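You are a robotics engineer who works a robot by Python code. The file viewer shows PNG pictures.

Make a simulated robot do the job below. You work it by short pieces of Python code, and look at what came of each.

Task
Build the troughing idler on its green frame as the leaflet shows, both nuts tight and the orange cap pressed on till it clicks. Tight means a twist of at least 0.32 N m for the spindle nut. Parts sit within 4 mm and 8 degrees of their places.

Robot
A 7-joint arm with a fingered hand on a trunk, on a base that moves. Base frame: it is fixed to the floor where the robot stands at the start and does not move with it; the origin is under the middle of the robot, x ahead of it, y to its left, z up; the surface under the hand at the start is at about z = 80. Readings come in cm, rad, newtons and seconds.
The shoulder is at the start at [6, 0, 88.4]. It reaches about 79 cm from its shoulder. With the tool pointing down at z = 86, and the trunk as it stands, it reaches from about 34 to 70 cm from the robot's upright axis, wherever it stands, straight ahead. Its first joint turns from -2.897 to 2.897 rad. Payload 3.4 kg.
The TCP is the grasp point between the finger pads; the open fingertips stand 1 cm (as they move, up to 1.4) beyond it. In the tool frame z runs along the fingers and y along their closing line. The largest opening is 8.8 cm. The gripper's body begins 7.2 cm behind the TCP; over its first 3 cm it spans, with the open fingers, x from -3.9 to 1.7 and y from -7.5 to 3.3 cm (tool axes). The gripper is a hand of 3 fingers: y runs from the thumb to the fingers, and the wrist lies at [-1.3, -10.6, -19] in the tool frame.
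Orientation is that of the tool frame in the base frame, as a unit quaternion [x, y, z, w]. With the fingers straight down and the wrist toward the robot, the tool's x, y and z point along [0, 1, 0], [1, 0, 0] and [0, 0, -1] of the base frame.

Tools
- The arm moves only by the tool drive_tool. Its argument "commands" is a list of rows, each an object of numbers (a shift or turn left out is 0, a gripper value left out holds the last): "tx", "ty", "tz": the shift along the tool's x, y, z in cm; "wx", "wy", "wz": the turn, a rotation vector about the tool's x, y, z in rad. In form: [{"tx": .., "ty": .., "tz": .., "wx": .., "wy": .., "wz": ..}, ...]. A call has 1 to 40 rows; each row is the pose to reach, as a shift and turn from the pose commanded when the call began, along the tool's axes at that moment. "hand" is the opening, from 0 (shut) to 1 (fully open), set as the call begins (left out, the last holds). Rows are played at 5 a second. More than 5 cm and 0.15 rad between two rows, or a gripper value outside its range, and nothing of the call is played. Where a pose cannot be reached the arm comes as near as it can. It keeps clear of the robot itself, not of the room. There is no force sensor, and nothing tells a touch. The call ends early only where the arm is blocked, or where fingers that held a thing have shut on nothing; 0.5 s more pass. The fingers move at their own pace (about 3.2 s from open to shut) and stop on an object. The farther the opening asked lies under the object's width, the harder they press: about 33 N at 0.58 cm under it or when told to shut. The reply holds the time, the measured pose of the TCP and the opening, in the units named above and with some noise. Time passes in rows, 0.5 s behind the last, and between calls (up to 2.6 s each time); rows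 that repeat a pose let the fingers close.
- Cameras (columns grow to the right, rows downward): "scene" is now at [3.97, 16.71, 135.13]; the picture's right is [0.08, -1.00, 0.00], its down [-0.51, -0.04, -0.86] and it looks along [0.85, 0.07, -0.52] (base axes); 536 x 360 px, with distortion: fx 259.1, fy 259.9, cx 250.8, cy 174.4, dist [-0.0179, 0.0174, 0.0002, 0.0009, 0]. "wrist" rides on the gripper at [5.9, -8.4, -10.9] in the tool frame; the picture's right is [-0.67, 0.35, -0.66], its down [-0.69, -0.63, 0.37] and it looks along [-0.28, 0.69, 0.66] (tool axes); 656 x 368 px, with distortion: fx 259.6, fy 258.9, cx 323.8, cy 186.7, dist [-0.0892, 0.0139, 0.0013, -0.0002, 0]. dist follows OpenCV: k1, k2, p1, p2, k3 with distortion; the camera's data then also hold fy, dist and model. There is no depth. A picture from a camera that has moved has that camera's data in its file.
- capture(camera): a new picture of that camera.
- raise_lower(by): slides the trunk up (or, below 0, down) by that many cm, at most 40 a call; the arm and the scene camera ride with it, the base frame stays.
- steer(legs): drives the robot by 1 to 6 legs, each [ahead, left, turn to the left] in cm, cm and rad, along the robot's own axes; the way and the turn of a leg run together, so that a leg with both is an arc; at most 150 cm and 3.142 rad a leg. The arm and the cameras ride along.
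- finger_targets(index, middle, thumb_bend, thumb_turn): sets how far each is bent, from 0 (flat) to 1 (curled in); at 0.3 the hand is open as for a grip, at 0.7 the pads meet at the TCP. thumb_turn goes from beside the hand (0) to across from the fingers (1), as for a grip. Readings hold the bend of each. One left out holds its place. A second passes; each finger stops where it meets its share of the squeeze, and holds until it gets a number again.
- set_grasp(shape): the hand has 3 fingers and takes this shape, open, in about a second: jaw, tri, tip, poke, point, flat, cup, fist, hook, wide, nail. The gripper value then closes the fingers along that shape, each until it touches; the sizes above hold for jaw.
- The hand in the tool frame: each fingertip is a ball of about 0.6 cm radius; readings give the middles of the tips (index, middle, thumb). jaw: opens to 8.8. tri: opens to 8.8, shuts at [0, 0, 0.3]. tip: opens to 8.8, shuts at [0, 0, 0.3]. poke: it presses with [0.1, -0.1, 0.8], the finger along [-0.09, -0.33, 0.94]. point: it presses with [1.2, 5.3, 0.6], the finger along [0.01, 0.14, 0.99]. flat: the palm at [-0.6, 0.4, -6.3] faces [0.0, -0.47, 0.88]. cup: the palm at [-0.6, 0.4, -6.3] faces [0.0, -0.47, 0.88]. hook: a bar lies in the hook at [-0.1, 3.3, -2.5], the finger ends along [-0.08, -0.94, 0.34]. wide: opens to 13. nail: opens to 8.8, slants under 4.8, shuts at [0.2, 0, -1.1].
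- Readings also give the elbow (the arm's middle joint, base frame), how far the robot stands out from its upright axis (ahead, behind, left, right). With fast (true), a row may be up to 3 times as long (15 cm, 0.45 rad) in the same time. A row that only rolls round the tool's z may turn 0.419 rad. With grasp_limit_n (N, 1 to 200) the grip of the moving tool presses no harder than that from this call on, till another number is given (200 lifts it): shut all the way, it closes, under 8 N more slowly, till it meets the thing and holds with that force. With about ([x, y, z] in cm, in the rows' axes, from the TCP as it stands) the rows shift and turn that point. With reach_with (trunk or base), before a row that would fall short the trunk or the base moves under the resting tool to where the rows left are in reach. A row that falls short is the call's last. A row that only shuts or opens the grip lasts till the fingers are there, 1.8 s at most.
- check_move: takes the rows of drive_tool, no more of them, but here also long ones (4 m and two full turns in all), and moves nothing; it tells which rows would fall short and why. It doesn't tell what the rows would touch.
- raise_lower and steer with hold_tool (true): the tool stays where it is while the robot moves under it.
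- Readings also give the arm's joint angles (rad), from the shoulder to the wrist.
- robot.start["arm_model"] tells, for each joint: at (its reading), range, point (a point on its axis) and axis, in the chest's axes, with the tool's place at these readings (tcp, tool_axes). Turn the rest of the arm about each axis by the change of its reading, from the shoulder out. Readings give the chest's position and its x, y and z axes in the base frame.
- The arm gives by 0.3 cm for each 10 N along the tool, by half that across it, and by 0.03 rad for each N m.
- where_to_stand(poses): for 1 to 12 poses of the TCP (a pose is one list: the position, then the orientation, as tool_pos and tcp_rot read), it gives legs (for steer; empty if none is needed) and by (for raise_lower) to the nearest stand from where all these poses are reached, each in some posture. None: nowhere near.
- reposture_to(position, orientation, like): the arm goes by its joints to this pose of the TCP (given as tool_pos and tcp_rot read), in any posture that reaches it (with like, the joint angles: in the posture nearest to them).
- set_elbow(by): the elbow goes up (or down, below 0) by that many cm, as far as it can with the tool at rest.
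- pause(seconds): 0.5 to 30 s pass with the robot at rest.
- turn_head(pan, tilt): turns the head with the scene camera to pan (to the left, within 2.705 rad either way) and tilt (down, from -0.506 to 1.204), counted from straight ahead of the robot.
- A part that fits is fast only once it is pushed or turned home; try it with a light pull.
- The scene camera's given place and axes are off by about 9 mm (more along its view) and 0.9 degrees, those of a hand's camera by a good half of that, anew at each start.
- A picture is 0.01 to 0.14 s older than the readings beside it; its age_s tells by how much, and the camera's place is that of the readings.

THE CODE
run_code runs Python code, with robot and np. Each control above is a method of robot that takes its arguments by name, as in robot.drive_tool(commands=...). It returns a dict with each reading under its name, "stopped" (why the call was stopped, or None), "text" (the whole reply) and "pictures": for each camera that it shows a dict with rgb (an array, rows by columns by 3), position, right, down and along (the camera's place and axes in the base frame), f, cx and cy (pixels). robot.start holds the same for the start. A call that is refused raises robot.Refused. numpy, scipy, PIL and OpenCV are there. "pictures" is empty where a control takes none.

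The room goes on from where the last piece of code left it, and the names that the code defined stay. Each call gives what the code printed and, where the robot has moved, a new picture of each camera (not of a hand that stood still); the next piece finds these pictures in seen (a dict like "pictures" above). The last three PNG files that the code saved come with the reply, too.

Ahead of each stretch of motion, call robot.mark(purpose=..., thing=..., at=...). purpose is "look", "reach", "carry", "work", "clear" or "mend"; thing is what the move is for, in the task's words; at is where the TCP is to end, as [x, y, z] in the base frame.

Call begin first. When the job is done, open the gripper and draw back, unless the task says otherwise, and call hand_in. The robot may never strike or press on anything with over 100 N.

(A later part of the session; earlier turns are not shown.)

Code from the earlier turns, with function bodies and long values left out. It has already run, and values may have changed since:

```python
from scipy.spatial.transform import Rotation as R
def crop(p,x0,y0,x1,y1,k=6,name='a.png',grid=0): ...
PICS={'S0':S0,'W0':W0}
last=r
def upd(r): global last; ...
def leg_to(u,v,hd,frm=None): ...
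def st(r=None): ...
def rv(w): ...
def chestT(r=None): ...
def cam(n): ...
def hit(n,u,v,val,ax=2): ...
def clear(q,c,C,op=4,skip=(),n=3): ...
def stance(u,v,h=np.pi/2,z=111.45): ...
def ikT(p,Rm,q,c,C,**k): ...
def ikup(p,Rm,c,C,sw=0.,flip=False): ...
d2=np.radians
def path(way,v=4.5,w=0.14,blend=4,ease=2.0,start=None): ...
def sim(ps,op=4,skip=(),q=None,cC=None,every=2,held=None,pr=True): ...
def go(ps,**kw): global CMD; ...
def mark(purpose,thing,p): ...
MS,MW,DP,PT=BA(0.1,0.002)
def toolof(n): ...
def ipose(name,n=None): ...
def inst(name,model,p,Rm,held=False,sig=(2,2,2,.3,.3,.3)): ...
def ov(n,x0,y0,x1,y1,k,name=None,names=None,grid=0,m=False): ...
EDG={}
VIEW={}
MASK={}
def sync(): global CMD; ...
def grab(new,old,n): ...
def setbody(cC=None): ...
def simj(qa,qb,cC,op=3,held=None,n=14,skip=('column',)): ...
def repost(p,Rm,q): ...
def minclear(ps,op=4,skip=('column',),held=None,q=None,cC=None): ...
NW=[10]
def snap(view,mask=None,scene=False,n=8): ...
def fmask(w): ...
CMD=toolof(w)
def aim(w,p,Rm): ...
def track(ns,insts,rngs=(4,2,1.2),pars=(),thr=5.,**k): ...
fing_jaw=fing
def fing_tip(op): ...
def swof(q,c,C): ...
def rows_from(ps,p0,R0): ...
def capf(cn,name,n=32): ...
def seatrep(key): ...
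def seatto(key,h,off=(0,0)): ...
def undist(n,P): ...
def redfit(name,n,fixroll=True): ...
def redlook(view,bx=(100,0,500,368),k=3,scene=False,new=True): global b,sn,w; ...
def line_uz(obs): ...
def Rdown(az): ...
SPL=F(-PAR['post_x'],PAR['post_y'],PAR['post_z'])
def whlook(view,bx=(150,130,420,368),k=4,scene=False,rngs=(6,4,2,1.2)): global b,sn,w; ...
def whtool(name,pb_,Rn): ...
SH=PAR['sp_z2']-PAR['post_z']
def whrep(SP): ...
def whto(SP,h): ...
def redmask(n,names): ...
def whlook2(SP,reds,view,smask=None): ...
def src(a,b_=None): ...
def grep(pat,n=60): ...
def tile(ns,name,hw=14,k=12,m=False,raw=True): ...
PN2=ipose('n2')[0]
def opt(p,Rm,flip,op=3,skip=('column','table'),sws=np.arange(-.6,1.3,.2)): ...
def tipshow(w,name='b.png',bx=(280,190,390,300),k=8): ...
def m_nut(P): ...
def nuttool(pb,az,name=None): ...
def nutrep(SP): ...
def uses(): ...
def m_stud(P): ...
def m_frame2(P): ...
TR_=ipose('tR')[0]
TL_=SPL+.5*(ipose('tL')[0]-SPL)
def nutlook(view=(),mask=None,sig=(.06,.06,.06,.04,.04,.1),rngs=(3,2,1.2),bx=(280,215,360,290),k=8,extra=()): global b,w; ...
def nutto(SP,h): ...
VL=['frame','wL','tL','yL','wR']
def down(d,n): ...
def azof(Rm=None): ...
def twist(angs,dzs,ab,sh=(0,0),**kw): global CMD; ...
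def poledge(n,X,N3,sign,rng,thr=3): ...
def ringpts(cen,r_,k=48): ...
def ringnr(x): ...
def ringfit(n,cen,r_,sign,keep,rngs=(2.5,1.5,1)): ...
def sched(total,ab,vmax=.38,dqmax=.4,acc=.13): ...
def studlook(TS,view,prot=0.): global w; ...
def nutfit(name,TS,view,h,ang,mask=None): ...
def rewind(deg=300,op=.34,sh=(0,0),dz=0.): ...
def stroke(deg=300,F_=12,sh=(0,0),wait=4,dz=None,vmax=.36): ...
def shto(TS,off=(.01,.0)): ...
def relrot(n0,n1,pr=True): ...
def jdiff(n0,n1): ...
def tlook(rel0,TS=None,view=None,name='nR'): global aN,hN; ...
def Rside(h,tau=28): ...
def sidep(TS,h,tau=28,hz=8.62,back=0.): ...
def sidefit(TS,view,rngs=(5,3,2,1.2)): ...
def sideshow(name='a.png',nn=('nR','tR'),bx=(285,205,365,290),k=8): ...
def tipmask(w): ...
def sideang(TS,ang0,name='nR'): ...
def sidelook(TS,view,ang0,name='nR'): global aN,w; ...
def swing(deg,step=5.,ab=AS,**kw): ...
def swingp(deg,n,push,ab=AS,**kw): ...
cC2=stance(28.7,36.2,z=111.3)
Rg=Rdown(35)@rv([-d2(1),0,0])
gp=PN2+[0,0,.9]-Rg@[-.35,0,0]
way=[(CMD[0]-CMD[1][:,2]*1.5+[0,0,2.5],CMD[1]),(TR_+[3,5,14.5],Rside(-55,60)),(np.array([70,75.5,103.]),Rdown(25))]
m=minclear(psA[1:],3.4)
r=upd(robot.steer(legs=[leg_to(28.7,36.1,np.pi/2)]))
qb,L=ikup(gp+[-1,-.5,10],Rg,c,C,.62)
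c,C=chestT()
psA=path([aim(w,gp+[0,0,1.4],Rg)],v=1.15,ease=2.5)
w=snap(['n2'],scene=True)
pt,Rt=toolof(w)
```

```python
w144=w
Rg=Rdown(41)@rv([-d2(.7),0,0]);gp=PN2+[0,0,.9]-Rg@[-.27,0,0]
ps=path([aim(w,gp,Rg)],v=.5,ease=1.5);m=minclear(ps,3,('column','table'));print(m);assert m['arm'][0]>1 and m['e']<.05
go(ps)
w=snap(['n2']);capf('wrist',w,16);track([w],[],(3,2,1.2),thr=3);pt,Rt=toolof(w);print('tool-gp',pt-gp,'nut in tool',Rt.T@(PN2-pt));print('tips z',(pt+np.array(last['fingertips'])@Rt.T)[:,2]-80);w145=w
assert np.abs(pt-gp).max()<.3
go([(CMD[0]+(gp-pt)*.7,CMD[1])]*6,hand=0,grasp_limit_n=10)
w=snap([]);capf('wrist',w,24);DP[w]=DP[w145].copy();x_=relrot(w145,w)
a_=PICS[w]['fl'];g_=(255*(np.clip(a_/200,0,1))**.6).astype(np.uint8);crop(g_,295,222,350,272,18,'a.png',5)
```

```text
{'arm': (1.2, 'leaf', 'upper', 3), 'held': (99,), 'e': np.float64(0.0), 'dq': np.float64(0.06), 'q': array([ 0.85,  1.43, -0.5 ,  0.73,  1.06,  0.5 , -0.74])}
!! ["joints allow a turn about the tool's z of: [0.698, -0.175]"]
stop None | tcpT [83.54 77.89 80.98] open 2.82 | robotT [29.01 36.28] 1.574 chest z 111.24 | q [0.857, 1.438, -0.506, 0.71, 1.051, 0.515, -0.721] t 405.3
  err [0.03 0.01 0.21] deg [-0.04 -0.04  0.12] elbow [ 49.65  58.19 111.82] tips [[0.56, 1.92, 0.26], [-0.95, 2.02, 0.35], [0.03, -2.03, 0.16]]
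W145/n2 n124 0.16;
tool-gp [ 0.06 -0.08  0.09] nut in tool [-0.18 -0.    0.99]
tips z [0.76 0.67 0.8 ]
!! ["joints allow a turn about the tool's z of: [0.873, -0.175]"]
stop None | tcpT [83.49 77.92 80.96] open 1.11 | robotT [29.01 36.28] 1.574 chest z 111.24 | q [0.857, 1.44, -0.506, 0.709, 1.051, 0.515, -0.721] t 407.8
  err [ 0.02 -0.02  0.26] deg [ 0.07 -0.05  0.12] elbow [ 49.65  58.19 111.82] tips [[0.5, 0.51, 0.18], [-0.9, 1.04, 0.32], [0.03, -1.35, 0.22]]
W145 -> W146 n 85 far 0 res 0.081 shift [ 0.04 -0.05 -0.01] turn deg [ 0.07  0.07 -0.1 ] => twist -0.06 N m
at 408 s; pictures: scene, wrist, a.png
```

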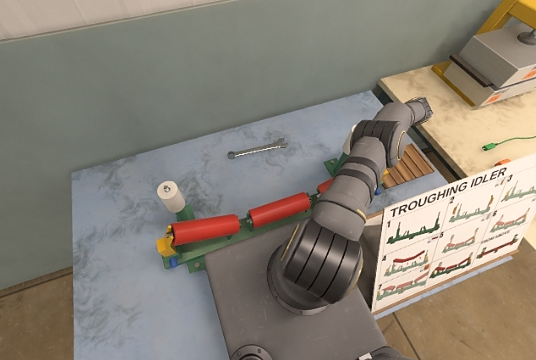

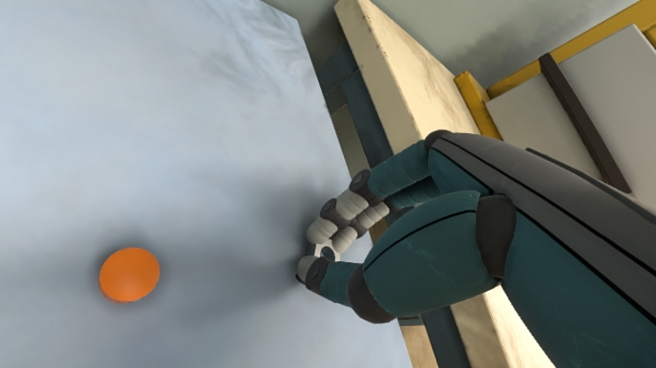

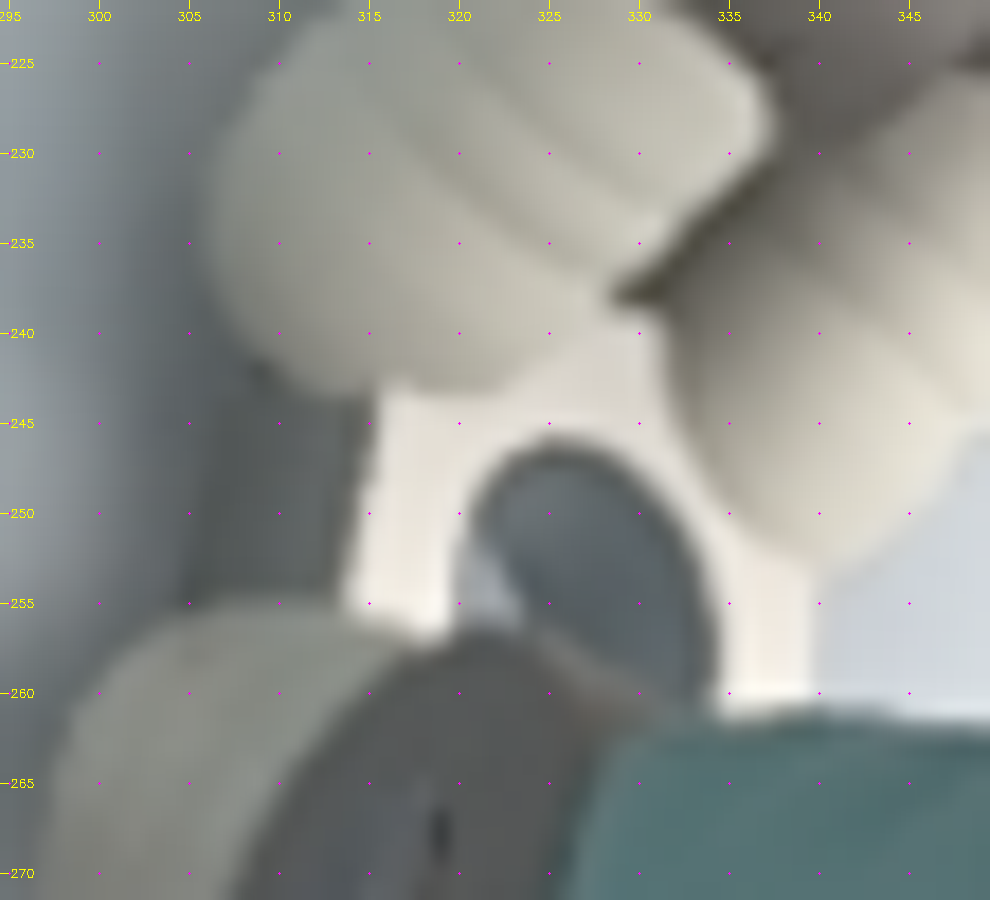

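```python
w146=w
NMK=[[(303,222),(305,240),(311,244.5),(323,244.5),(330,240),(332,247),(335,252),(340,254.5),(352,250),(360,220)],[(295,264),(299,257),(305,254),(312,253.5),(318,255.5),(324,255.3),(332,259.5),(365,260),(365,300),(295,300)]]
ph_=hit(w,327,256,80.8);print(ph_-PN2)
inst('tmpn','nut',[ph_[0],ph_[1],80],rv([0,0,d2(-3)]),False,sig=(.3,.3,0,0,0,.5));VIEW[w]=['tmpn'];MASK[w]=NMK;track([w],['tmpn'],(3,2,1.2),thr=2,dp=[])
grab('nb_a','tmpn',w);b='nb_a';print(ipose(b)[0]);ov(w,295,222,350,277,10,'b.png',m=True)
mark('carry','second spindle nut',TL_+[0,0,SH+.2])
go(path([(CMD[0]+[-.3,-.2,4.2],Rdown(38))],v=.9,ease=2))
nutlook(sig=(.08,.08,.08,.05,.05,.1));print(swof(np.array(last['joint angles']),c,C))
ph,Rh=ipose(b);HN=np.array([[*(ph+[0,0,-.4]),1.05]])
def nuttool(pb,az): ph,Rh=ipose(b);Rm=Rdown(az);return np.array(pb,float)-Rm@ph,Rm
d=TL_-(c+C@[6,0,0]);a0=np.degrees(np.arctan2(d[1],d[0]));print(a0)
way=[(CMD[0]+[-3,-1,10],Rdown(38)),(np.array([66,79,107]),Rdown(75)),(np.array([40,79,108]),Rdown(150)),(np.array([15,73,107.5]),Rdown(240)),nuttool(TL_+[0,0,SH+2],a0+140),nuttool(TL_+[0,0,SH+1.0],a0+146)]
psC=path(way,v=4.5,w=.145,blend=6,ease=2.5);qe=sim(psC,1.5,('column',),held=HN,every=3);print(swof(qe,c,C))
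```

```text
[ 0.05 -0.38  0.8 ]
W146/tmpn n35 0.14;
tmpn [83.76 77.33 80.  ] rot [0.   0.   2.26] sd [0.01 0.01 3.29]
[-0.57 -0.19  0.97]
!! ["joints allow a turn about the tool's z of: [0.873, -0.349]"]
stop None | tcpT [83.31 77.84 85.07] open 1.05 | robotT [29.01 36.28] 1.574 chest z 111.24 | q [0.792, 1.306, -0.552, 0.853, 1.019, 0.522, -0.648] t 409.5
  err [0.14 0.1  0.17] deg [ 0.07 -0.47  0.19] elbow [ 48.41  59.24 115.27] tips [[0.57, 0.61, 0.33], [-1.04, 1.01, 0.34], [0.03, -1.35, 0.22]]
W147/nb_147 n39 0.07;
nb_147 [-0.55 -0.21  0.97] rot [-0.31  0.61  4.79] sd [0.03 0.04 0.05 1.47 0.99 2.17]
in hand [-0.55 -0.21  0.97] axis [-0.01  0.01 -1.  ] ang 136.8 DP [0. 0. 0.] [-0.  0.  0.]
(np.float64(0.5368070168642658), array([ 48.79,  59.32, 115.24]))
130.37061326924285
0 [82.67 77.57 86.59] [ 0.77  1.23 -0.55  0.95  1.02  0.52 -0.67] e0.0 dq0.10 [(2.3, 'leaf', 'upper'), (5.0, 'cream', 'fing')] (5.0, 'table')
3 [77.09 77.25 97.44] [ 0.64  0.82 -0.56  1.32  0.96  0.61 -0.84] e0.0 dq0.14 [(5.1, 'leaf', 'upper'), (10.0, 'wR', 'cam')] (15.8, 'table')
6 [ 67.73  78.67 105.23] [ 0.58  0.5  -0.49  1.51  0.87  0.8  -1.13] e0.0 dq0.09 [(6.6, 'leaf', 'upper'), (11.1, 'mast', 'sh')] (12.3, 'wR')
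9 [ 59.04  79.   107.27] [ 0.55  0.34 -0.4   1.64  0.84  0.97 -1.42] e0.0 dq0.10 [(7.1, 'leaf', 'sh'), (8.9, 'wR', 'tip')] (9.4, 'wR')
12 [ 50.54  79.   107.59] [ 0.51  0.25 -0.31  1.74  0.79  1.13 -1.66] e0.0 dq0.07 [(7.1, 'leaf', 'sh'), (10.4, 'wR', 'tip')] (10.7, 'wR')
15 [ 42.1   78.96 107.91] [ 0.42  0.21 -0.22  1.77  0.73  1.26 -1.85] e0.0 dq0.06 [(7.1, 'leaf', 'sh'), (11.1, 'mast', 'sh')] (16.1, 'wR')
18 [ 34.84  77.76 107.9 ] [ 0.34  0.19 -0.12  1.79  0.66  1.39 -2.02] e0.0 dq0.06 [(7.1, 'leaf', 'sh'), (11.1, 'mast', 'sh')] (19.4, 'wall')
21 [ 28.03  76.13 107.76] [ 0.23  0.2  -0.01  1.78  0.57  1.5  -2.18] e0.0 dq0.05 [(7.1, 'leaf', 'sh'), (11.1, 'mast', 'sh')] (20.4, 'wL')
24 [ 21.23  74.49 107.62] [ 0.1   0.25  0.12  1.73  0.48  1.58 -2.3 ] e0.0 dq0.05 [(7.1, 'leaf', 'sh'), (11.1, 'mast', 'sh')] (13.6, 'wL')
27 [ 14.55  72.49 107.25] [-0.05  0.33  0.25  1.64  0.37  1.65 -2.4 ] e0.0 dq0.05 [(7.1, 'leaf', 'sh'), (7.1, 'wL', 'tip')] (7.5, 'wL')
30 [  8.7   68.88 105.66] [-0.22  0.4   0.37  1.61  0.24  1.68 -2.52] e0.0 dq0.05 [(2.2, 'spL', 'tip'), (3.8, 'wL', 'tip')] (1.6, 'spL')
32 [  7.53  68.15 104.52] [-0.27  0.45  0.4   1.59  0.16  1.69 -2.59] e0.0 dq0.04 [(1.2, 'spL', 'tip'), (2.7, 'wL', 'tip')] (0.3, 'spL')
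(np.float64(-0.1806378913793547), array([ 24.06,  55.75, 133.33]))
at 409 s; pictures: scene, wrist, b.png, a.png
```

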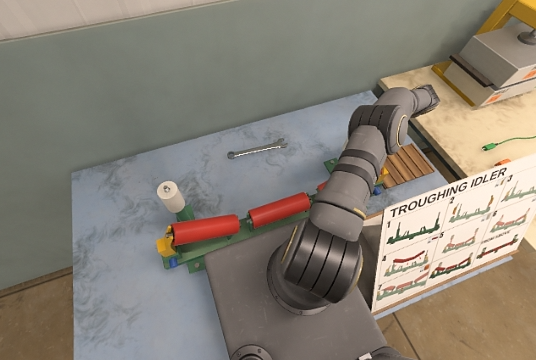

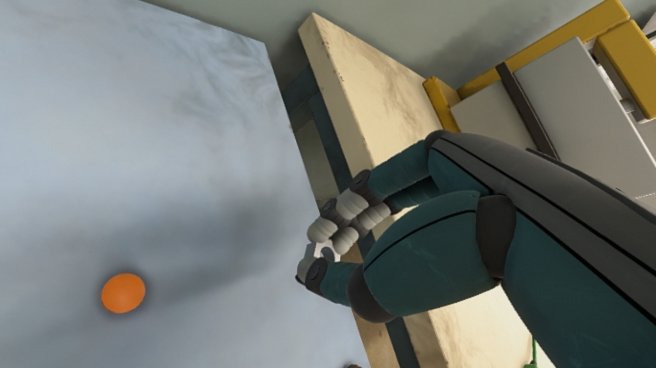

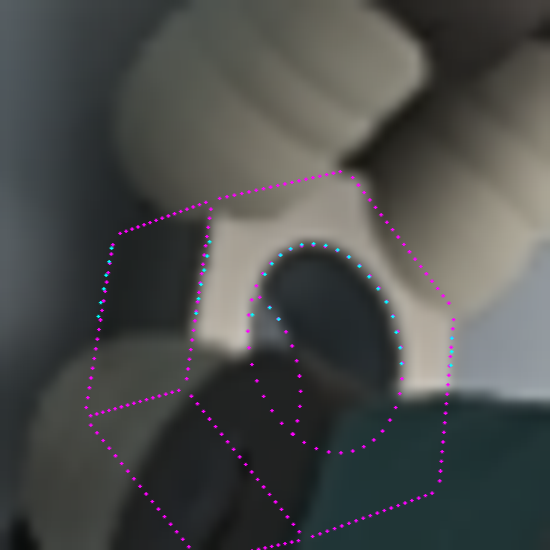

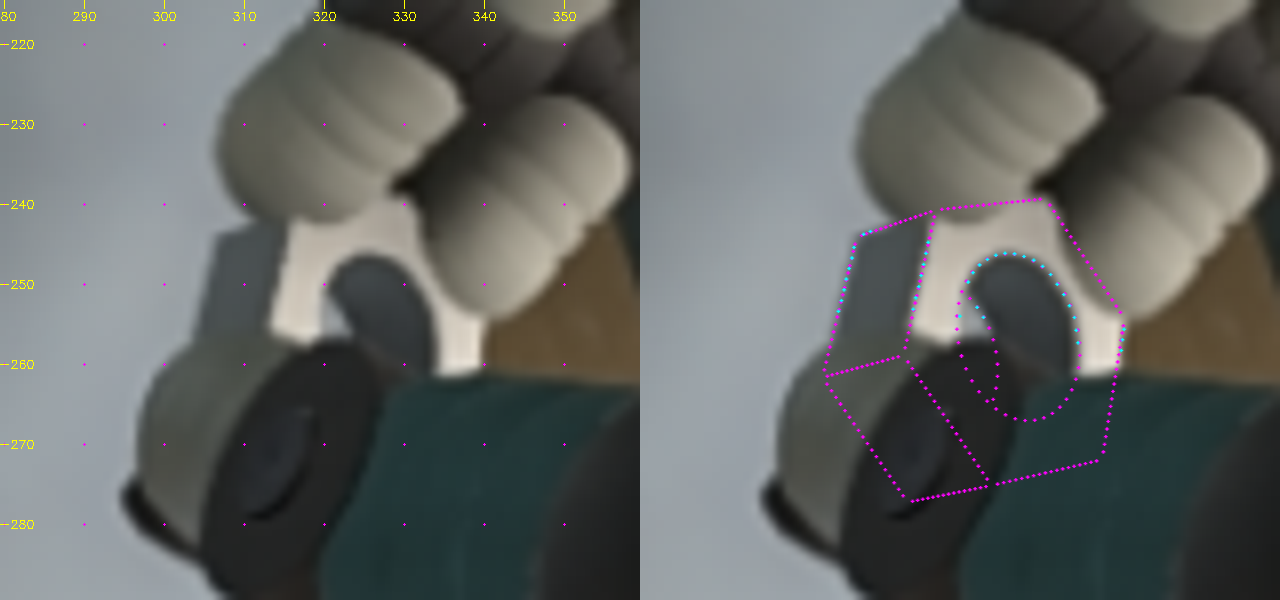

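```python
for a1 in(a0+146,a0+152):
  q=qe.copy();print(a1)
  for rep_ in range(2):
    for seq in(np.arange(a1,a1-301,-5),np.arange(a1-300,a1+1,5)):
        dm=0;cl=(99,);em=0;q4=0
        for a_ in seq:
            q2,e=ikT(*nuttool(TL_+[0,0,SH-1],a_),q,c,C);dm=max(dm,np.abs(q2-q).max()/d2(5));q=q2;em=max(em,e);q4=max(q4,q[3]);cl=min(cl,clear(q,c,C,1.5,('column','spL','wL'),1)[0])
        print(q,'e%.2f rate%.1f sw%.2f q4max %.2f'%(em,dm,swof(q,c,C)[0],q4),cl)
fing=fing_tip
for h in(200,180,160,150,40,30,10,-10,-25):
    q,L=ikup(*sidep(TL_,h),c,C,0,False);print(h,q,round(L,1),clear(q,c,C,1.5,('column','wR','wL','spR','spL'),2))
fing=fing_jaw
```

```text
276.3706132692429
[ 1.4  -1.31  1.48  1.61  0.71  1.94  1.96] e0.00 rate2.0 sw1.42 q4max 2.47 (-7.6, 'mast', 'upper2')
[-0.34  0.47  0.31  1.62  0.18  1.64 -2.63] e0.00 rate1.9 sw-0.14 q4max 2.47 (-7.6, 'mast', 'upper2')
[ 1.39 -1.27  1.51  1.61  0.68  1.92  1.99] e0.00 rate2.1 sw1.37 q4max 2.47 (-7.6, 'mast', 'elb')
[-0.43  0.46  0.2   1.62  0.22  1.65 -2.67] e0.00 rate2.0 sw-0.09 q4max 2.47 (-7.5, 'mast', 'elb')
282.3706132692429
[ 1.36 -1.31  1.48  1.64  0.69  1.88  1.88] e0.00 rate2.0 sw1.41 q4max 2.47 (-7.7, 'mast', 'upper2')
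[-0.36  0.48  0.32  1.59  0.13  1.67 -2.69] e0.00 rate1.9 sw-0.15 q4max 2.47 (-7.7, 'mast', 'upper2')
[ 1.36 -1.27  1.51  1.64  0.66  1.86  1.91] e0.00 rate2.1 sw1.36 q4max 2.47 (-7.6, 'mast', 'elb')
[-0.44  0.47  0.21  1.59  0.17  1.68 -2.73] e0.00 rate2.0 sw-0.10 q4max 2.47 (-7.6, 'mast', 'elb')
200 [-0.24  0.61  0.    1.71  0.71  1.8   2.42] 42.7 [(6.2, 'rL', 'tip'), (6.6, 'yL', 'tip')]
180 [-0.16  0.44  0.    2.    0.91  1.6   2.46] 36.9 [(5.9, 'rL', 'fing'), (6.3, 'yL', 'fing')]
160 [-0.1   0.26  0.    2.28  1.15  1.39  2.47] 30.4 [(5.1, 'rL', 'fing'), (5.6, 'yL', 'fing')]
150 [-0.1   0.17  0.    2.42  1.29  1.29  2.46] 27.0 [(4.8, 'rL', 'fing'), (5.2, 'yL', 'fing')]
40 [-1.32  0.22 -0.    2.35 -1.42  1.2   1.26] 28.8 [(4.8, 'yL', 'cam'), (5.1, 'rL', 'fing')]
30 [-1.3   0.31 -0.    2.2  -1.28  1.3   1.23] 32.2 [(5.1, 'yL', 'fing'), (5.3, 'rL', 'fing')]
10 [-1.24  0.49  0.    1.92 -1.06  1.51  1.2 ] 38.6 [(5.5, 'yL', 'fing'), (5.6, 'rL', 'fing')]
-10 [-1.14  0.66  0.    1.64 -0.88  1.72  1.21] 44.1 [(6.0, 'yL', 'fing'), (6.1, 'rL', 'tip')]
-25 [-1.06  0.77 -0.    1.44 -0.75  1.88  1.25] 47.5 [(6.1, 'rL', 'tip'), (6.4, 'yL', 'tip')]
at 409 s; pictures: none, as the robot has not moved
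```

```python
a1=a0+146
for sw in(-.12,-.06,0,.06,.12,.2,.3,.4):
    q,_=ikup(*nuttool(TL_+[0,0,SH-1],a1),c,C,sw,False);out=[];e0=swof(q,c,C)[1]
    for seq in(np.arange(a1,a1-301,-5),np.arange(a1-300,a1+1,5)):
        dm=0;cl=(99,)
        for a_ in seq:
            q2,e=ikT(*nuttool(TL_+[0,0,SH-1],a_),q,c,C);dm=max(dm,np.abs(q2-q).max()/d2(5));q=q2;cl=min(cl,clear(q,c,C,1.5,('column','spL','wL'),1)[0])
        out.append('rate%.1f sw%.2f J7 %.2f %s'%(dm,swof(q,c,C)[0],q[6],cl))
    print(sw,e0,out)
for nm,way2 in dict(A=way,
  B=[(CMD[0]+[-3,-1,10],Rdown(38)),(np.array([68,82,107]),Rdown(85)),(np.array([42,84,108]),Rdown(160)),(np.array([15,76,107.5]),Rdown(245))]+way[-2:],
  Cc=[(CMD[0]+[-3,-1,10],Rdown(38)),(np.array([66,80,107]),Rdown(60)),(np.array([38,86,108]),Rdown(115)),(np.array([10,78,107.5]),Rdown(200))]+way[-2:],
  D=[(CMD[0]+[-3,-1,10],Rdown(38)),(np.array([66,76,108]),Rdown(75)),(np.array([42,70,109]),Rdown(150)),(np.array([15,68,107.5]),Rdown(240))]+way[-2:]).items():
    ps=path(way2,v=4.5,w=.145,blend=6,ease=2.5);m=minclear(ps[:-3],1.5,held=HN);print(nm,len(ps),m['arm'],m['held'],swof(sim(ps,pr=False),c,C)[0])
```

```text
-0.12 [ 22.93  55.64 133.1 ] ["rate2.1 sw1.34 J7 2.00 (-7.9, 'mast', 'elb')", "rate2.1 sw-0.07 J7 -2.68 (-7.8, 'mast', 'elb')"]
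-0.06 [ 22.05  55.03 133.2 ] ["rate2.3 sw1.27 J7 2.04 (-8.6, 'mast', 'elb')", "rate2.2 sw0.00 J7 -2.73 (-8.6, 'mast', 'elb')"]
0 [ 21.15  54.42 133.23] ["rate2.4 sw1.17 J7 2.09 (-8.4, 'mast', 'elb')", "rate2.3 sw0.07 J7 -2.77 (-8.5, 'mast', 'elb')"]
0.06 [ 20.24  53.83 133.2 ] ["rate2.5 sw1.07 J7 2.15 (-7.0, 'mast', 'elb')", "rate2.4 sw0.14 J7 -2.81 (-7.0, 'mast', 'elb')"]
0.12 [ 19.33  53.25 133.11] ["rate2.5 sw0.97 J7 2.22 (-5.1, 'mast', 'elb')", "rate2.5 sw0.21 J7 -2.85 (-5.1, 'mast', 'elb')"]
0.2 [ 18.11  52.5  132.88] ["rate2.6 sw0.82 J7 2.31 (-1.9, 'mast', 'elb')", "rate2.5 sw0.29 J7 -2.90 (-2.0, 'mast', 'elb')"]
0.3 [ 16.59  51.62 132.45] ["rate2.6 sw-0.24 J7 3.00 (5.5, 'mast', 'elb')", "rate2.6 sw-0.85 J7 -2.17 (6.1, 'rL', 'tip')"]
0.4 [ 15.1   50.79 131.85] ["rate2.6 sw-0.24 J7 3.00 (6.1, 'rL', 'tip')", "rate2.6 sw-0.85 J7 -2.17 (6.1, 'rL', 'tip')"]
A 33 (2.3, 'leaf', 'upper', 0) (3.3, 'spL', 29) -0.1806378913793547
B 33 (2.3, 'leaf', 'upper', 0) (4.6, 'spL', 29) -0.19476275269792706
Cc 34 (2.3, 'leaf', 'upper', 0) (2.0, 'spL', 30) -0.11141255576407524
D 33 (2.3, 'leaf', 'upper', 0) (2.9, 'spL', 29) -0.1790154846960853
at 409 s; pictures: none, as the robot has not moved
```

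```python
for v_ in(34,32,30,28,26):
    cC_=stance(29,v_,z=111.24);setbody(cC_);d=TL_-(cC_[0]+cC_[1]@[6,0,0]);a1_=np.degrees(np.arctan2(d[1],d[0]))+148
    for sw in(-.2,0,.15):
        q,L=ikup(*nuttool(TL_+[0,0,SH-1],a1_),*cC_,sw,False);out=[]
        for seq in(np.arange(a1_,a1_-301,-5),np.arange(a1_-300,a1_+1,5)):
            dm=0;cl=(99,)
            for a_ in seq:
                q2,e=ikT(*nuttool(TL_+[0,0,SH-1],a_),q,*cC_);dm=max(dm,np.abs(q2-q).max()/d2(5));q=q2;cl=min(cl,clear(q,*cC_,1.5,('column','spL','wL','rL','yL'),1)[0])
            out.append('rate%.1f sw%.2f J7 %.2f %s'%(dm,swof(q,*cC_)[0],q[6],cl))
        print(v_,round(np.linalg.norm(d[:2]),1),sw,out)
setbody()
ps=psC[::2]+[psC[-1]]+[nuttool(TL_+[0,0,SH-1],a_) for a_ in np.arange(a1,a1-301,-30)]
print(len(ps));print(robot.check_move(commands=rows_from(ps,*CMD))['text'])
```

```text
34 35.9 -0.2 ["rate2.4 sw1.28 J7 2.03 (-7.8, 'mast', 'elb')", "rate2.4 sw-0.13 J7 -2.65 (-7.8, 'mast', 'elb')"]
34 35.9 0 ["rate2.9 sw0.89 J7 2.25 (-2.1, 'mast', 'elb')", "rate2.9 sw0.08 J7 -2.78 (-2.2, 'mast', 'elb')"]
34 35.9 0.15 ["rate3.0 sw-0.31 J7 3.00 (7.4, 'mast', 'elb')", "rate3.0 sw0.24 J7 -2.88 (7.5, 'leaf', 'sh')"]
32 37.5 -0.2 ["rate3.1 sw0.97 J7 2.23 (-2.1, 'mast', 'elb')", "rate3.1 sw-0.12 J7 -2.65 (-2.1, 'mast', 'elb')"]
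32 37.5 0 ["rate3.4 sw-0.35 J7 3.00 (8.0, 'leaf', 'sh')", "rate3.3 sw0.02 J7 -2.73 (8.0, 'leaf', 'sh')"]
32 37.5 0.15 ["rate3.5 sw-0.18 J7 2.91 (8.0, 'leaf', 'sh')", "rate3.4 sw0.15 J7 -2.81 (8.0, 'leaf', 'sh')"]
30 39.1 -0.2 ["rate3.7 sw-0.33 J7 2.97 (8.6, 'postL', 'tip')", "rate3.6 sw-0.20 J7 -2.59 (8.6, 'postL', 'tip')"]
30 39.1 0 ["rate3.7 sw-0.12 J7 2.86 (8.6, 'postL', 'tip')", "rate3.7 sw0.00 J7 -2.71 (8.6, 'postL', 'tip')"]
30 39.1 0.15 ["rate3.8 sw0.03 J7 2.77 (8.6, 'postL', 'tip')", "rate3.8 sw0.16 J7 -2.79 (8.6, 'postL', 'tip')"]
28 40.8 -0.2 ["rate3.8 sw-0.08 J7 2.82 (8.6, 'postL', 'tip')", "rate3.8 sw-0.20 J7 -2.59 (8.6, 'postL', 'tip')"]
28 40.8 0 ["rate3.8 sw0.12 J7 2.71 (8.6, 'postL', 'tip')", "rate3.8 sw0.00 J7 -2.70 (8.6, 'postL', 'tip')"]
28 40.8 0.15 ["rate3.8 sw0.29 J7 2.62 (8.6, 'postL', 'tip')", "rate3.8 sw0.16 J7 -2.77 (8.6, 'postL', 'tip')"]
26 42.5 -0.2 ["rate3.6 sw0.17 J7 2.68 (8.6, 'postL', 'tip')", "rate3.6 sw-0.20 J7 -2.58 (8.6, 'postL', 'tip')"]
26 42.5 0 ["rate3.6 sw0.40 J7 2.57 (8.6, 'postL', 'tip')", "rate3.6 sw0.00 J7 -2.68 (8.6, 'postL', 'tip')"]
26 42.5 0.15 ["rate3.5 sw0.63 J7 2.45 (7.0, 'mast', 'elb')", "rate3.5 sw0.15 J7 -2.74 (6.9, 'mast', 'elb')"]
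29
every row is in reach
fingertips at the last pose, as now bent (base frame): [[52.1, 45.7, 102.0], [50.9, 44.7, 102.0], [50.8, 47.3, 102.1]]
at 409 s; pictures: scene, wrist
```

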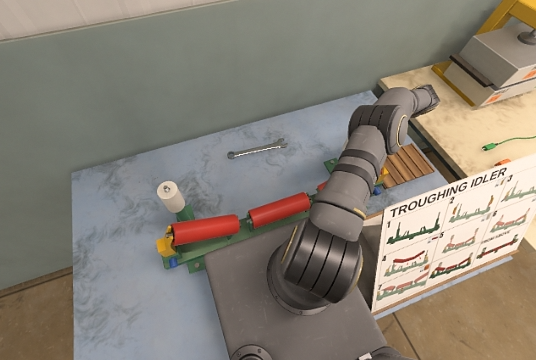

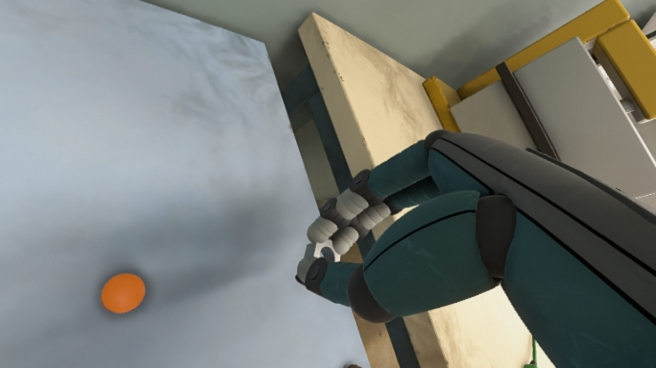

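```python
dv=7.8;cC_=stance(29,36.28-dv,z=111.24);d=TL_-(cC_[0]+cC_[1]@[6,0,0]);a1=np.degrees(np.arctan2(d[1],d[0]))+149;print(a1)
way=[(CMD[0]+[-3,-1,10],Rdown(38)),(np.array([66,80,107]),Rdown(68)),(np.array([39,84,108]),Rdown(135)),(np.array([14,80,107.5]),Rdown(225)),nuttool(TL_+[0,dv,SH+3],a1)]
psC=path(way,v=4.5,w=.145,blend=6,ease=2.5);m=minclear(psC,1.5,held=HN);print(m,swof(m['q'],c,C));assert m['arm'][0]>1.8 and m['held'][0]>2 and m['e']<.05
go(psC);print(swof(np.array(last['joint angles']),c,C))
assert last['stopped'] is None
upd(robot.steer(legs=[leg_to(28.8,36.28-dv,np.pi/2)]));st();sync();setbody();c,C=chestT()
go(path([nuttool(TL_+[0,0,SH+1.0],a1)],v=.8,ease=1.5))
nutlook(VL,bx=(270,210,370,300),k=7);nutrep(TL_);ov(w,0,0,656,368,2,'b.png',m=True)
```

```text
272.09400119864983
{'arm': (2.3, 'leaf', 'upper', 0), 'held': (5.0, 'table', 0), 'e': np.float64(0.0), 'dq': np.float64(0.14), 'q': array([-0.31,  0.68,  0.28,  1.14,  0.15,  1.89, -2.58])} (np.float64(-0.18700624460387708), array([ 22.33,  60.19, 129.37]))
!! ["joints allow a turn about the tool's z of: [2.443, -0.524]"]
stop None | tcpT [  7.53  75.82 106.31] open 0.86 | robotT [29.01 36.28] 1.574 chest z 111.23 | q [-0.333, 0.677, 0.246, 1.154, 0.162, 1.892, -2.601] t 417.3
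  err [ 0.01 -0.09 -0.21] deg [-0.08 -0.4   0.14] elbow [ 21.95  59.9  129.39] tips [[0.57, 0.61, 0.33], [-0.97, 1.02, 0.3], [-0.05, -1.32, 0.31]]
(np.float64(-0.1604181963785531), array([ 22.14,  60.  , 129.48]))
stop None | tcpT [  7.55  68.08 106.29] open 0.86 | robotT [28.64 28.54] 1.565 chest z 111.24 | q [-0.332, 0.677, 0.246, 1.154, 0.162, 1.892, -2.601] t 418.7
!! ["joints allow a turn about the tool's z of: [2.443, -0.698]"]
stop None | tcpT [  7.42  68.13 104.51] open 0.86 | robotT [28.64 28.55] 1.565 chest z 111.24 | q [-0.326, 0.689, 0.248, 1.192, 0.155, 1.841, -2.62] t 419.6
  err [-0.11  0.02 -0.01] deg [-0.04  0.11  0.03] elbow [ 21.87  52.42 129.24] tips [[0.57, 0.61, 0.33], [-0.97, 1.02, 0.3], [-0.05, -1.32, 0.31]]
W148/nb_148 n37 0.10; W148/frame n192 0.23; W148/wL n126 0.14; W148/tL n11 0.81;
nb_148 [-0.57 -0.21  0.97] rot [-0.63 -0.94 -0.08] sd [0.03 0.03 0.04 1.39 0.95 2.27]
in hand [-0.57 -0.21  0.97] axis [ 0.01 -0.   -1.  ] ang 136.7 DP [-0.01 -0.01  0.01] [-0.07  0.   -0.04]
nut bottom-stud top [ 0.06 -0.02  0.98] axis [0.01 0.01 1.  ] ang -134.8
at 420 s; pictures: scene, wrist, a.png, b.png
```

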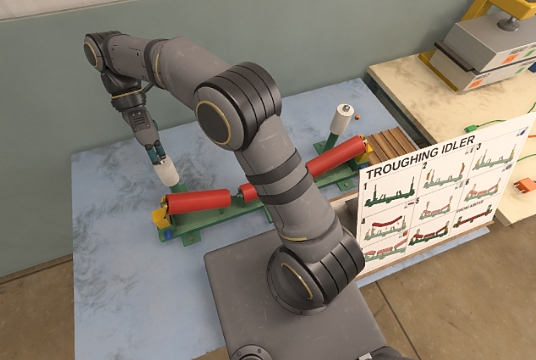

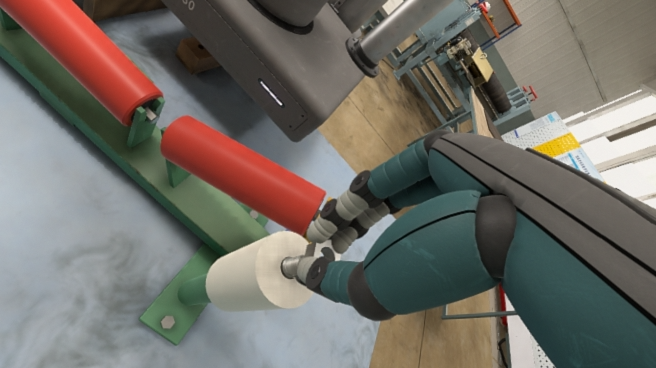

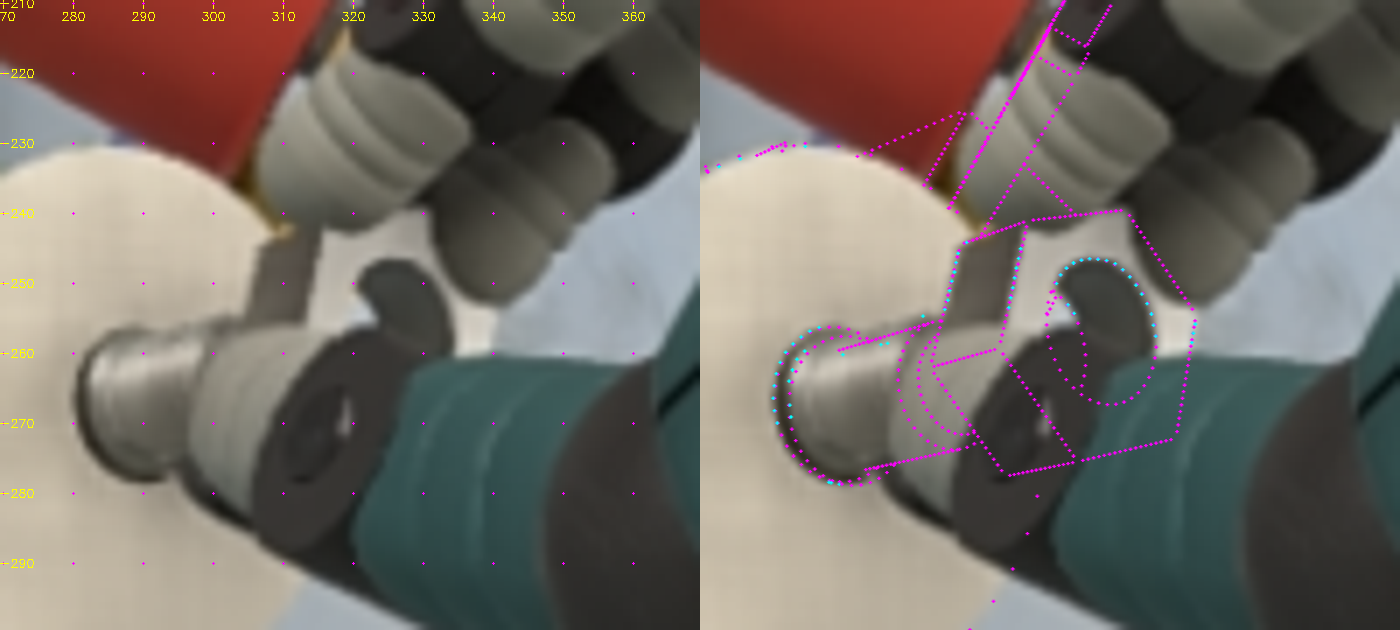

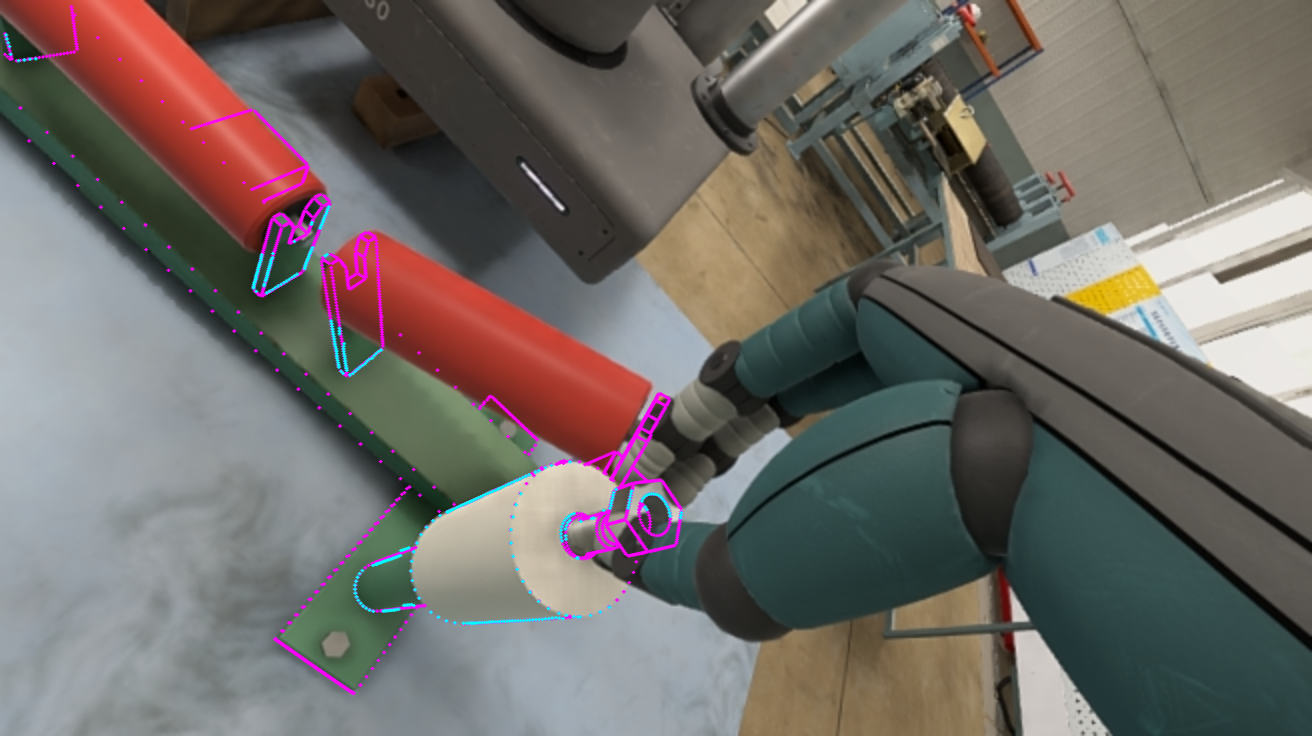

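```python
w148=w;keepb=EDG[(w,b)];VIEW[w]=['frame','wL','tL'];MASK[w]=[[(296,268),(299,259),(305,255.5),(365,255),(365,305),(305,300),(295,278)],[(304,215),(304,258),(345,260),(380,200)]]+fmask(w)[:2]+redmask(w,['rR','rC','rL'])
track(['W94',w],['tL','wL'],(2,1.2,1),thr=2);TL_=ipose('tL')[0];print(TL_-SPL);nutrep(TL_)
ov(w,270,240,320,290,14,'b.png',m=True)
go([nutto(TL_,h) for h in (.75,.5,.3,.15,.03,-.1,-.22,-.35)])
nutlook(VL);nutrep(TL_)
```

```text
W94/frame n148 0.28; W94/yL n112 0.22; W94/wL n78 0.21; W94/tL n42 0.24; W148/frame n192 0.19; W148/wL n123 0.10; W148/tL n17 0.41;
tL [ 6.93 68.27 92.94] rot [0. 0. 0.] sd [0.02 0.02]
wL [ 7.02 68.32 92.99] rot [-0.   -0.23 -0.  ] sd [0.01 0.01 0.02 0.08 0.1  0.57]
[-0.07 -0.02  0.  ]
nut bottom-stud top [0.05 0.   0.95] axis [0.01 0.   1.  ] ang -134.7
!! ["joints allow a turn about the tool's z of: [2.443, -0.873]"]
stop None | tcpT [  7.47  68.18 103.25] open 0.86 | robotT [28.64 28.55] 1.565 chest z 111.24 | q [-0.326, 0.7, 0.248, 1.218, 0.152, 1.805, -2.625] t 421.6
  err [-0.01  0.07  0.04] deg [ 0.   -0.01 -0.08] elbow [ 21.89  52.71 129.06] tips [[0.57, 0.61, 0.33], [-0.97, 1.02, 0.3], [-0.05, -1.32, 0.31]]
W149/nb_149 n33 0.12; W149/frame n188 0.27; W149/wL n117 0.11; W149/tL n12 0.15;
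nb_149 [-0.57 -0.22  0.98] rot [0.2  0.35 0.57] sd [0.03 0.04 0.04 1.73 0.96 2.41]
in hand [-0.57 -0.22  0.98] axis [ 0.  0. -1.] ang 137.3 DP [-0.03 -0.08 -0.02] [-0.01 -0.05  0.07]
nut bottom-stud top [-0.02 -0.06 -0.32] axis [ 0. -0.  1.] ang -135.3
at 422 s; pictures: scene, wrist, b.png, a.png
```

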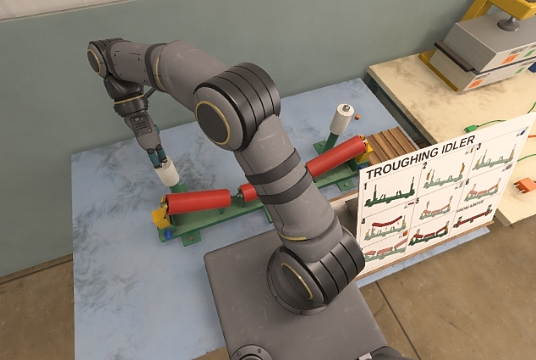

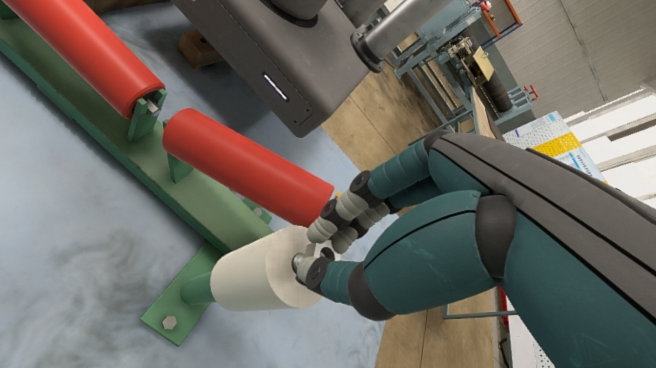

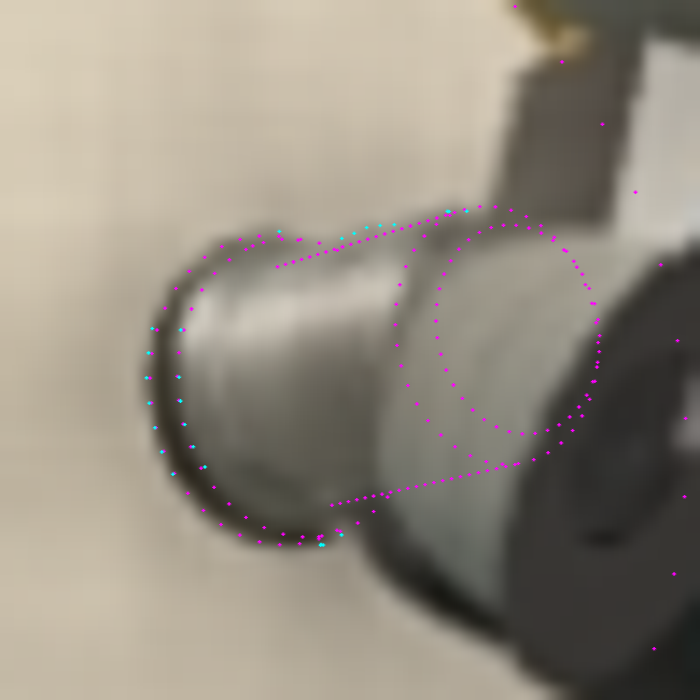

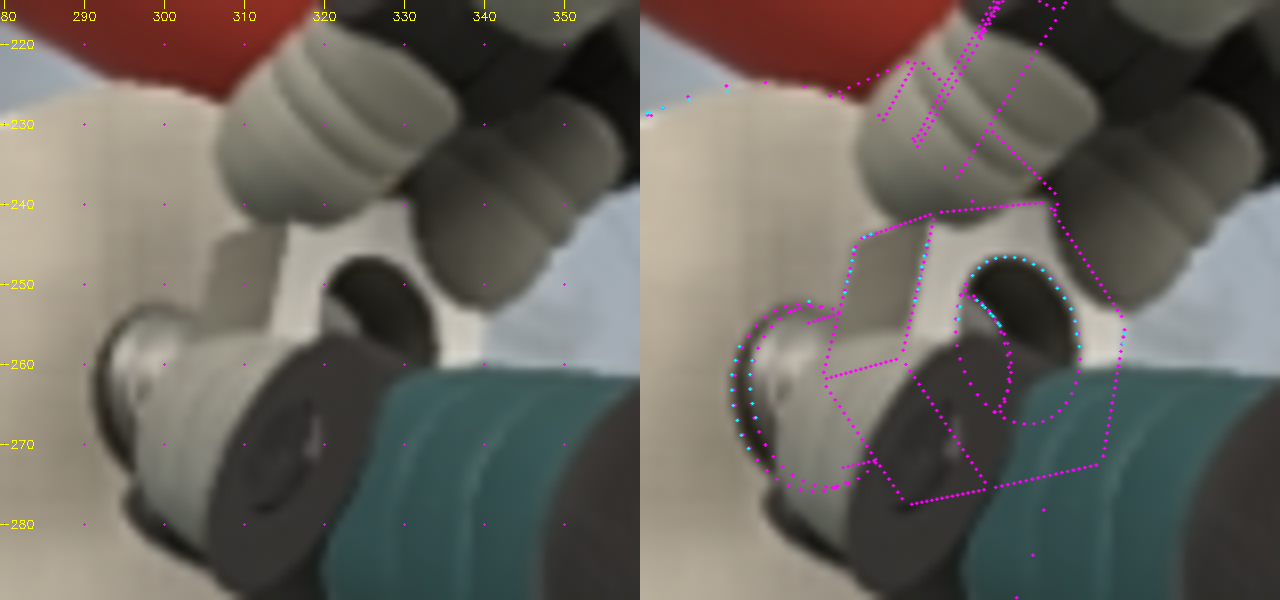

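```python
go([nutto(TL_+[0,-.02,0],h) for h in (-.5,-.7,-.87,-1.02)])
VL=['frame','wL','tL','yL','wR']
studlook(TL_,VL);kp=lambda y:y[:,1]<255+.6*(y[:,0]-322).clip(0,8)
c1=ringfit(w,TL_+[0,0,9.6],.39,-1,kp);c2=ringfit(w,c1[0],.535,1,kp);d=cam(w)[0]-c1[0];k_=d[:2]/d[2];print(c1[0]-TL_,'stud above nut top',round((c2[0]-c1[0])[:2]@k_/(k_@k_),3))
AB=np.array([-.57,-.22,.55]);print(shto(TL_));a_=sched(d2(300),AB,vmax=.3)
```

```text
!! ["joints allow a turn about the tool's z of: [2.443, -0.873]"]
stop None | tcpT [  7.53  68.23 102.6 ] open 0.98 | robotT [28.64 28.55] 1.565 chest z 111.22 | q [-0.325, 0.709, 0.248, 1.222, 0.148, 1.792, -2.628] t 423.1
  err [0.03 0.09 0.09] deg [-0.04 -0.09 -0.08] elbow [ 21.71  52.72 128.68] tips [[0.48, 0.63, 0.27], [-0.97, 1.02, 0.3], [-0.01, -1.3, 0.23]]
W150/frame n195 0.18; W150/wL n104 0.11;
W150 stud top in tool [-0.58 -0.19  0.1 ] DP [ 0.07 -0.18 -0.04] [ 0.04 -0.07  0.07] az -88.01
[ 0.05 -0.01  9.6 ] stud above nut top -0.001
[ 0.02 -0.08]
rows 22 end q [-0.58  0.68  0.18  1.26 -0.32  1.82  2.83] e 0.00 (6.2, 'rL', 'tip') sw -0.12
at 423 s; pictures: scene, wrist, a.png
```

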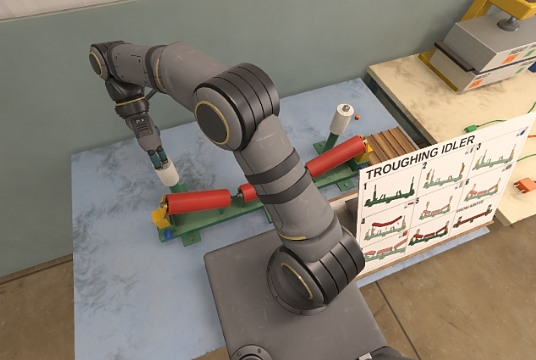

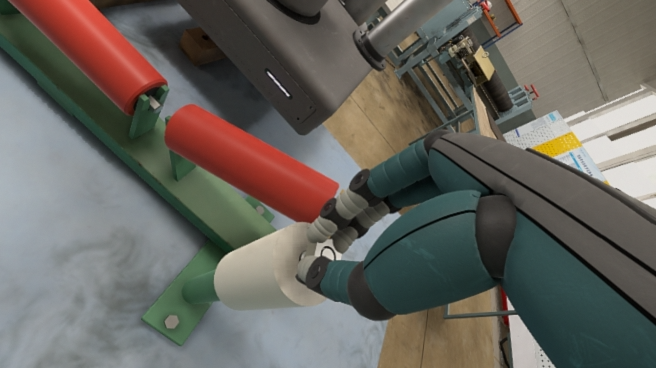

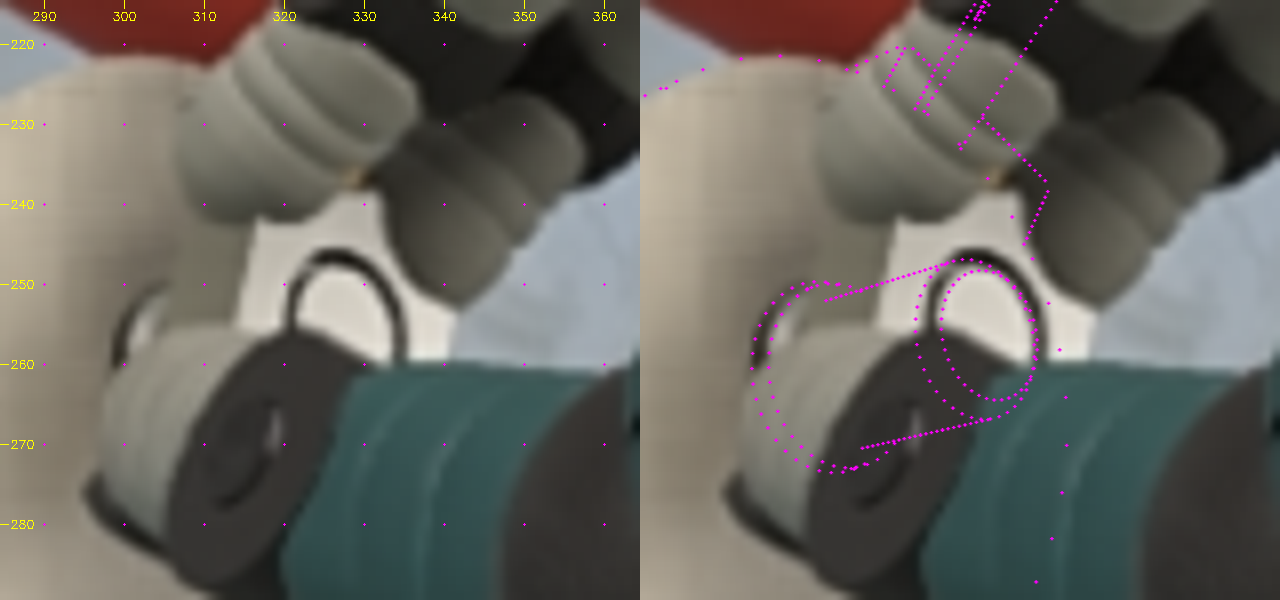

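```python
TL_=np.array([6.98,68.27,SPL[2]]);inst('tL','stud',TL_,np.eye(3),False,sig=(.03,.03,0,0,0,0));aL0=-135.3
mark('work','second spindle nut',CMD[0]+CMD[1]@AB-CMD[1]@rv([0,0,d2(300)])@AB)
twist(a_,.08*a_/a_[-1],AB,shto(TL_,(0,.05)))
tlook(17,TL_,VL)
```

```text
!! ["joints allow a turn about the tool's z of: [0.698, -2.269]"]
stop None | tcpT [  7.26  68.88 102.52] open 1.11 | robotT [28.64 28.56] 1.565 chest z 111.2 | q [-0.56, 0.684, 0.206, 1.262, -0.34, 1.822, 2.834] t 428.0
  az -27.9 err [-0.18  0.16  0.09] deg [ 0.2  -0.25  0.19] sw -0.13 tips [[0.48, 0.63, 0.27], [-0.95, 1.01, 0.23], [-0.01, -1.3, 0.23]]
W151/frame n327 0.25; W151/wL n103 0.29; W151/yL n111 0.32;
W151 stud top in tool [-0.58 -0.19 -0.06] DP [ 0.04 -0.09  0.02] [ 0.   -0.04  0.08] az -27.77
nut in tool [-0.47 -0.38  1.33] rel 17.2 world ang 45.1 n 21
at 428 s; pictures: scene, wrist, a.png
```

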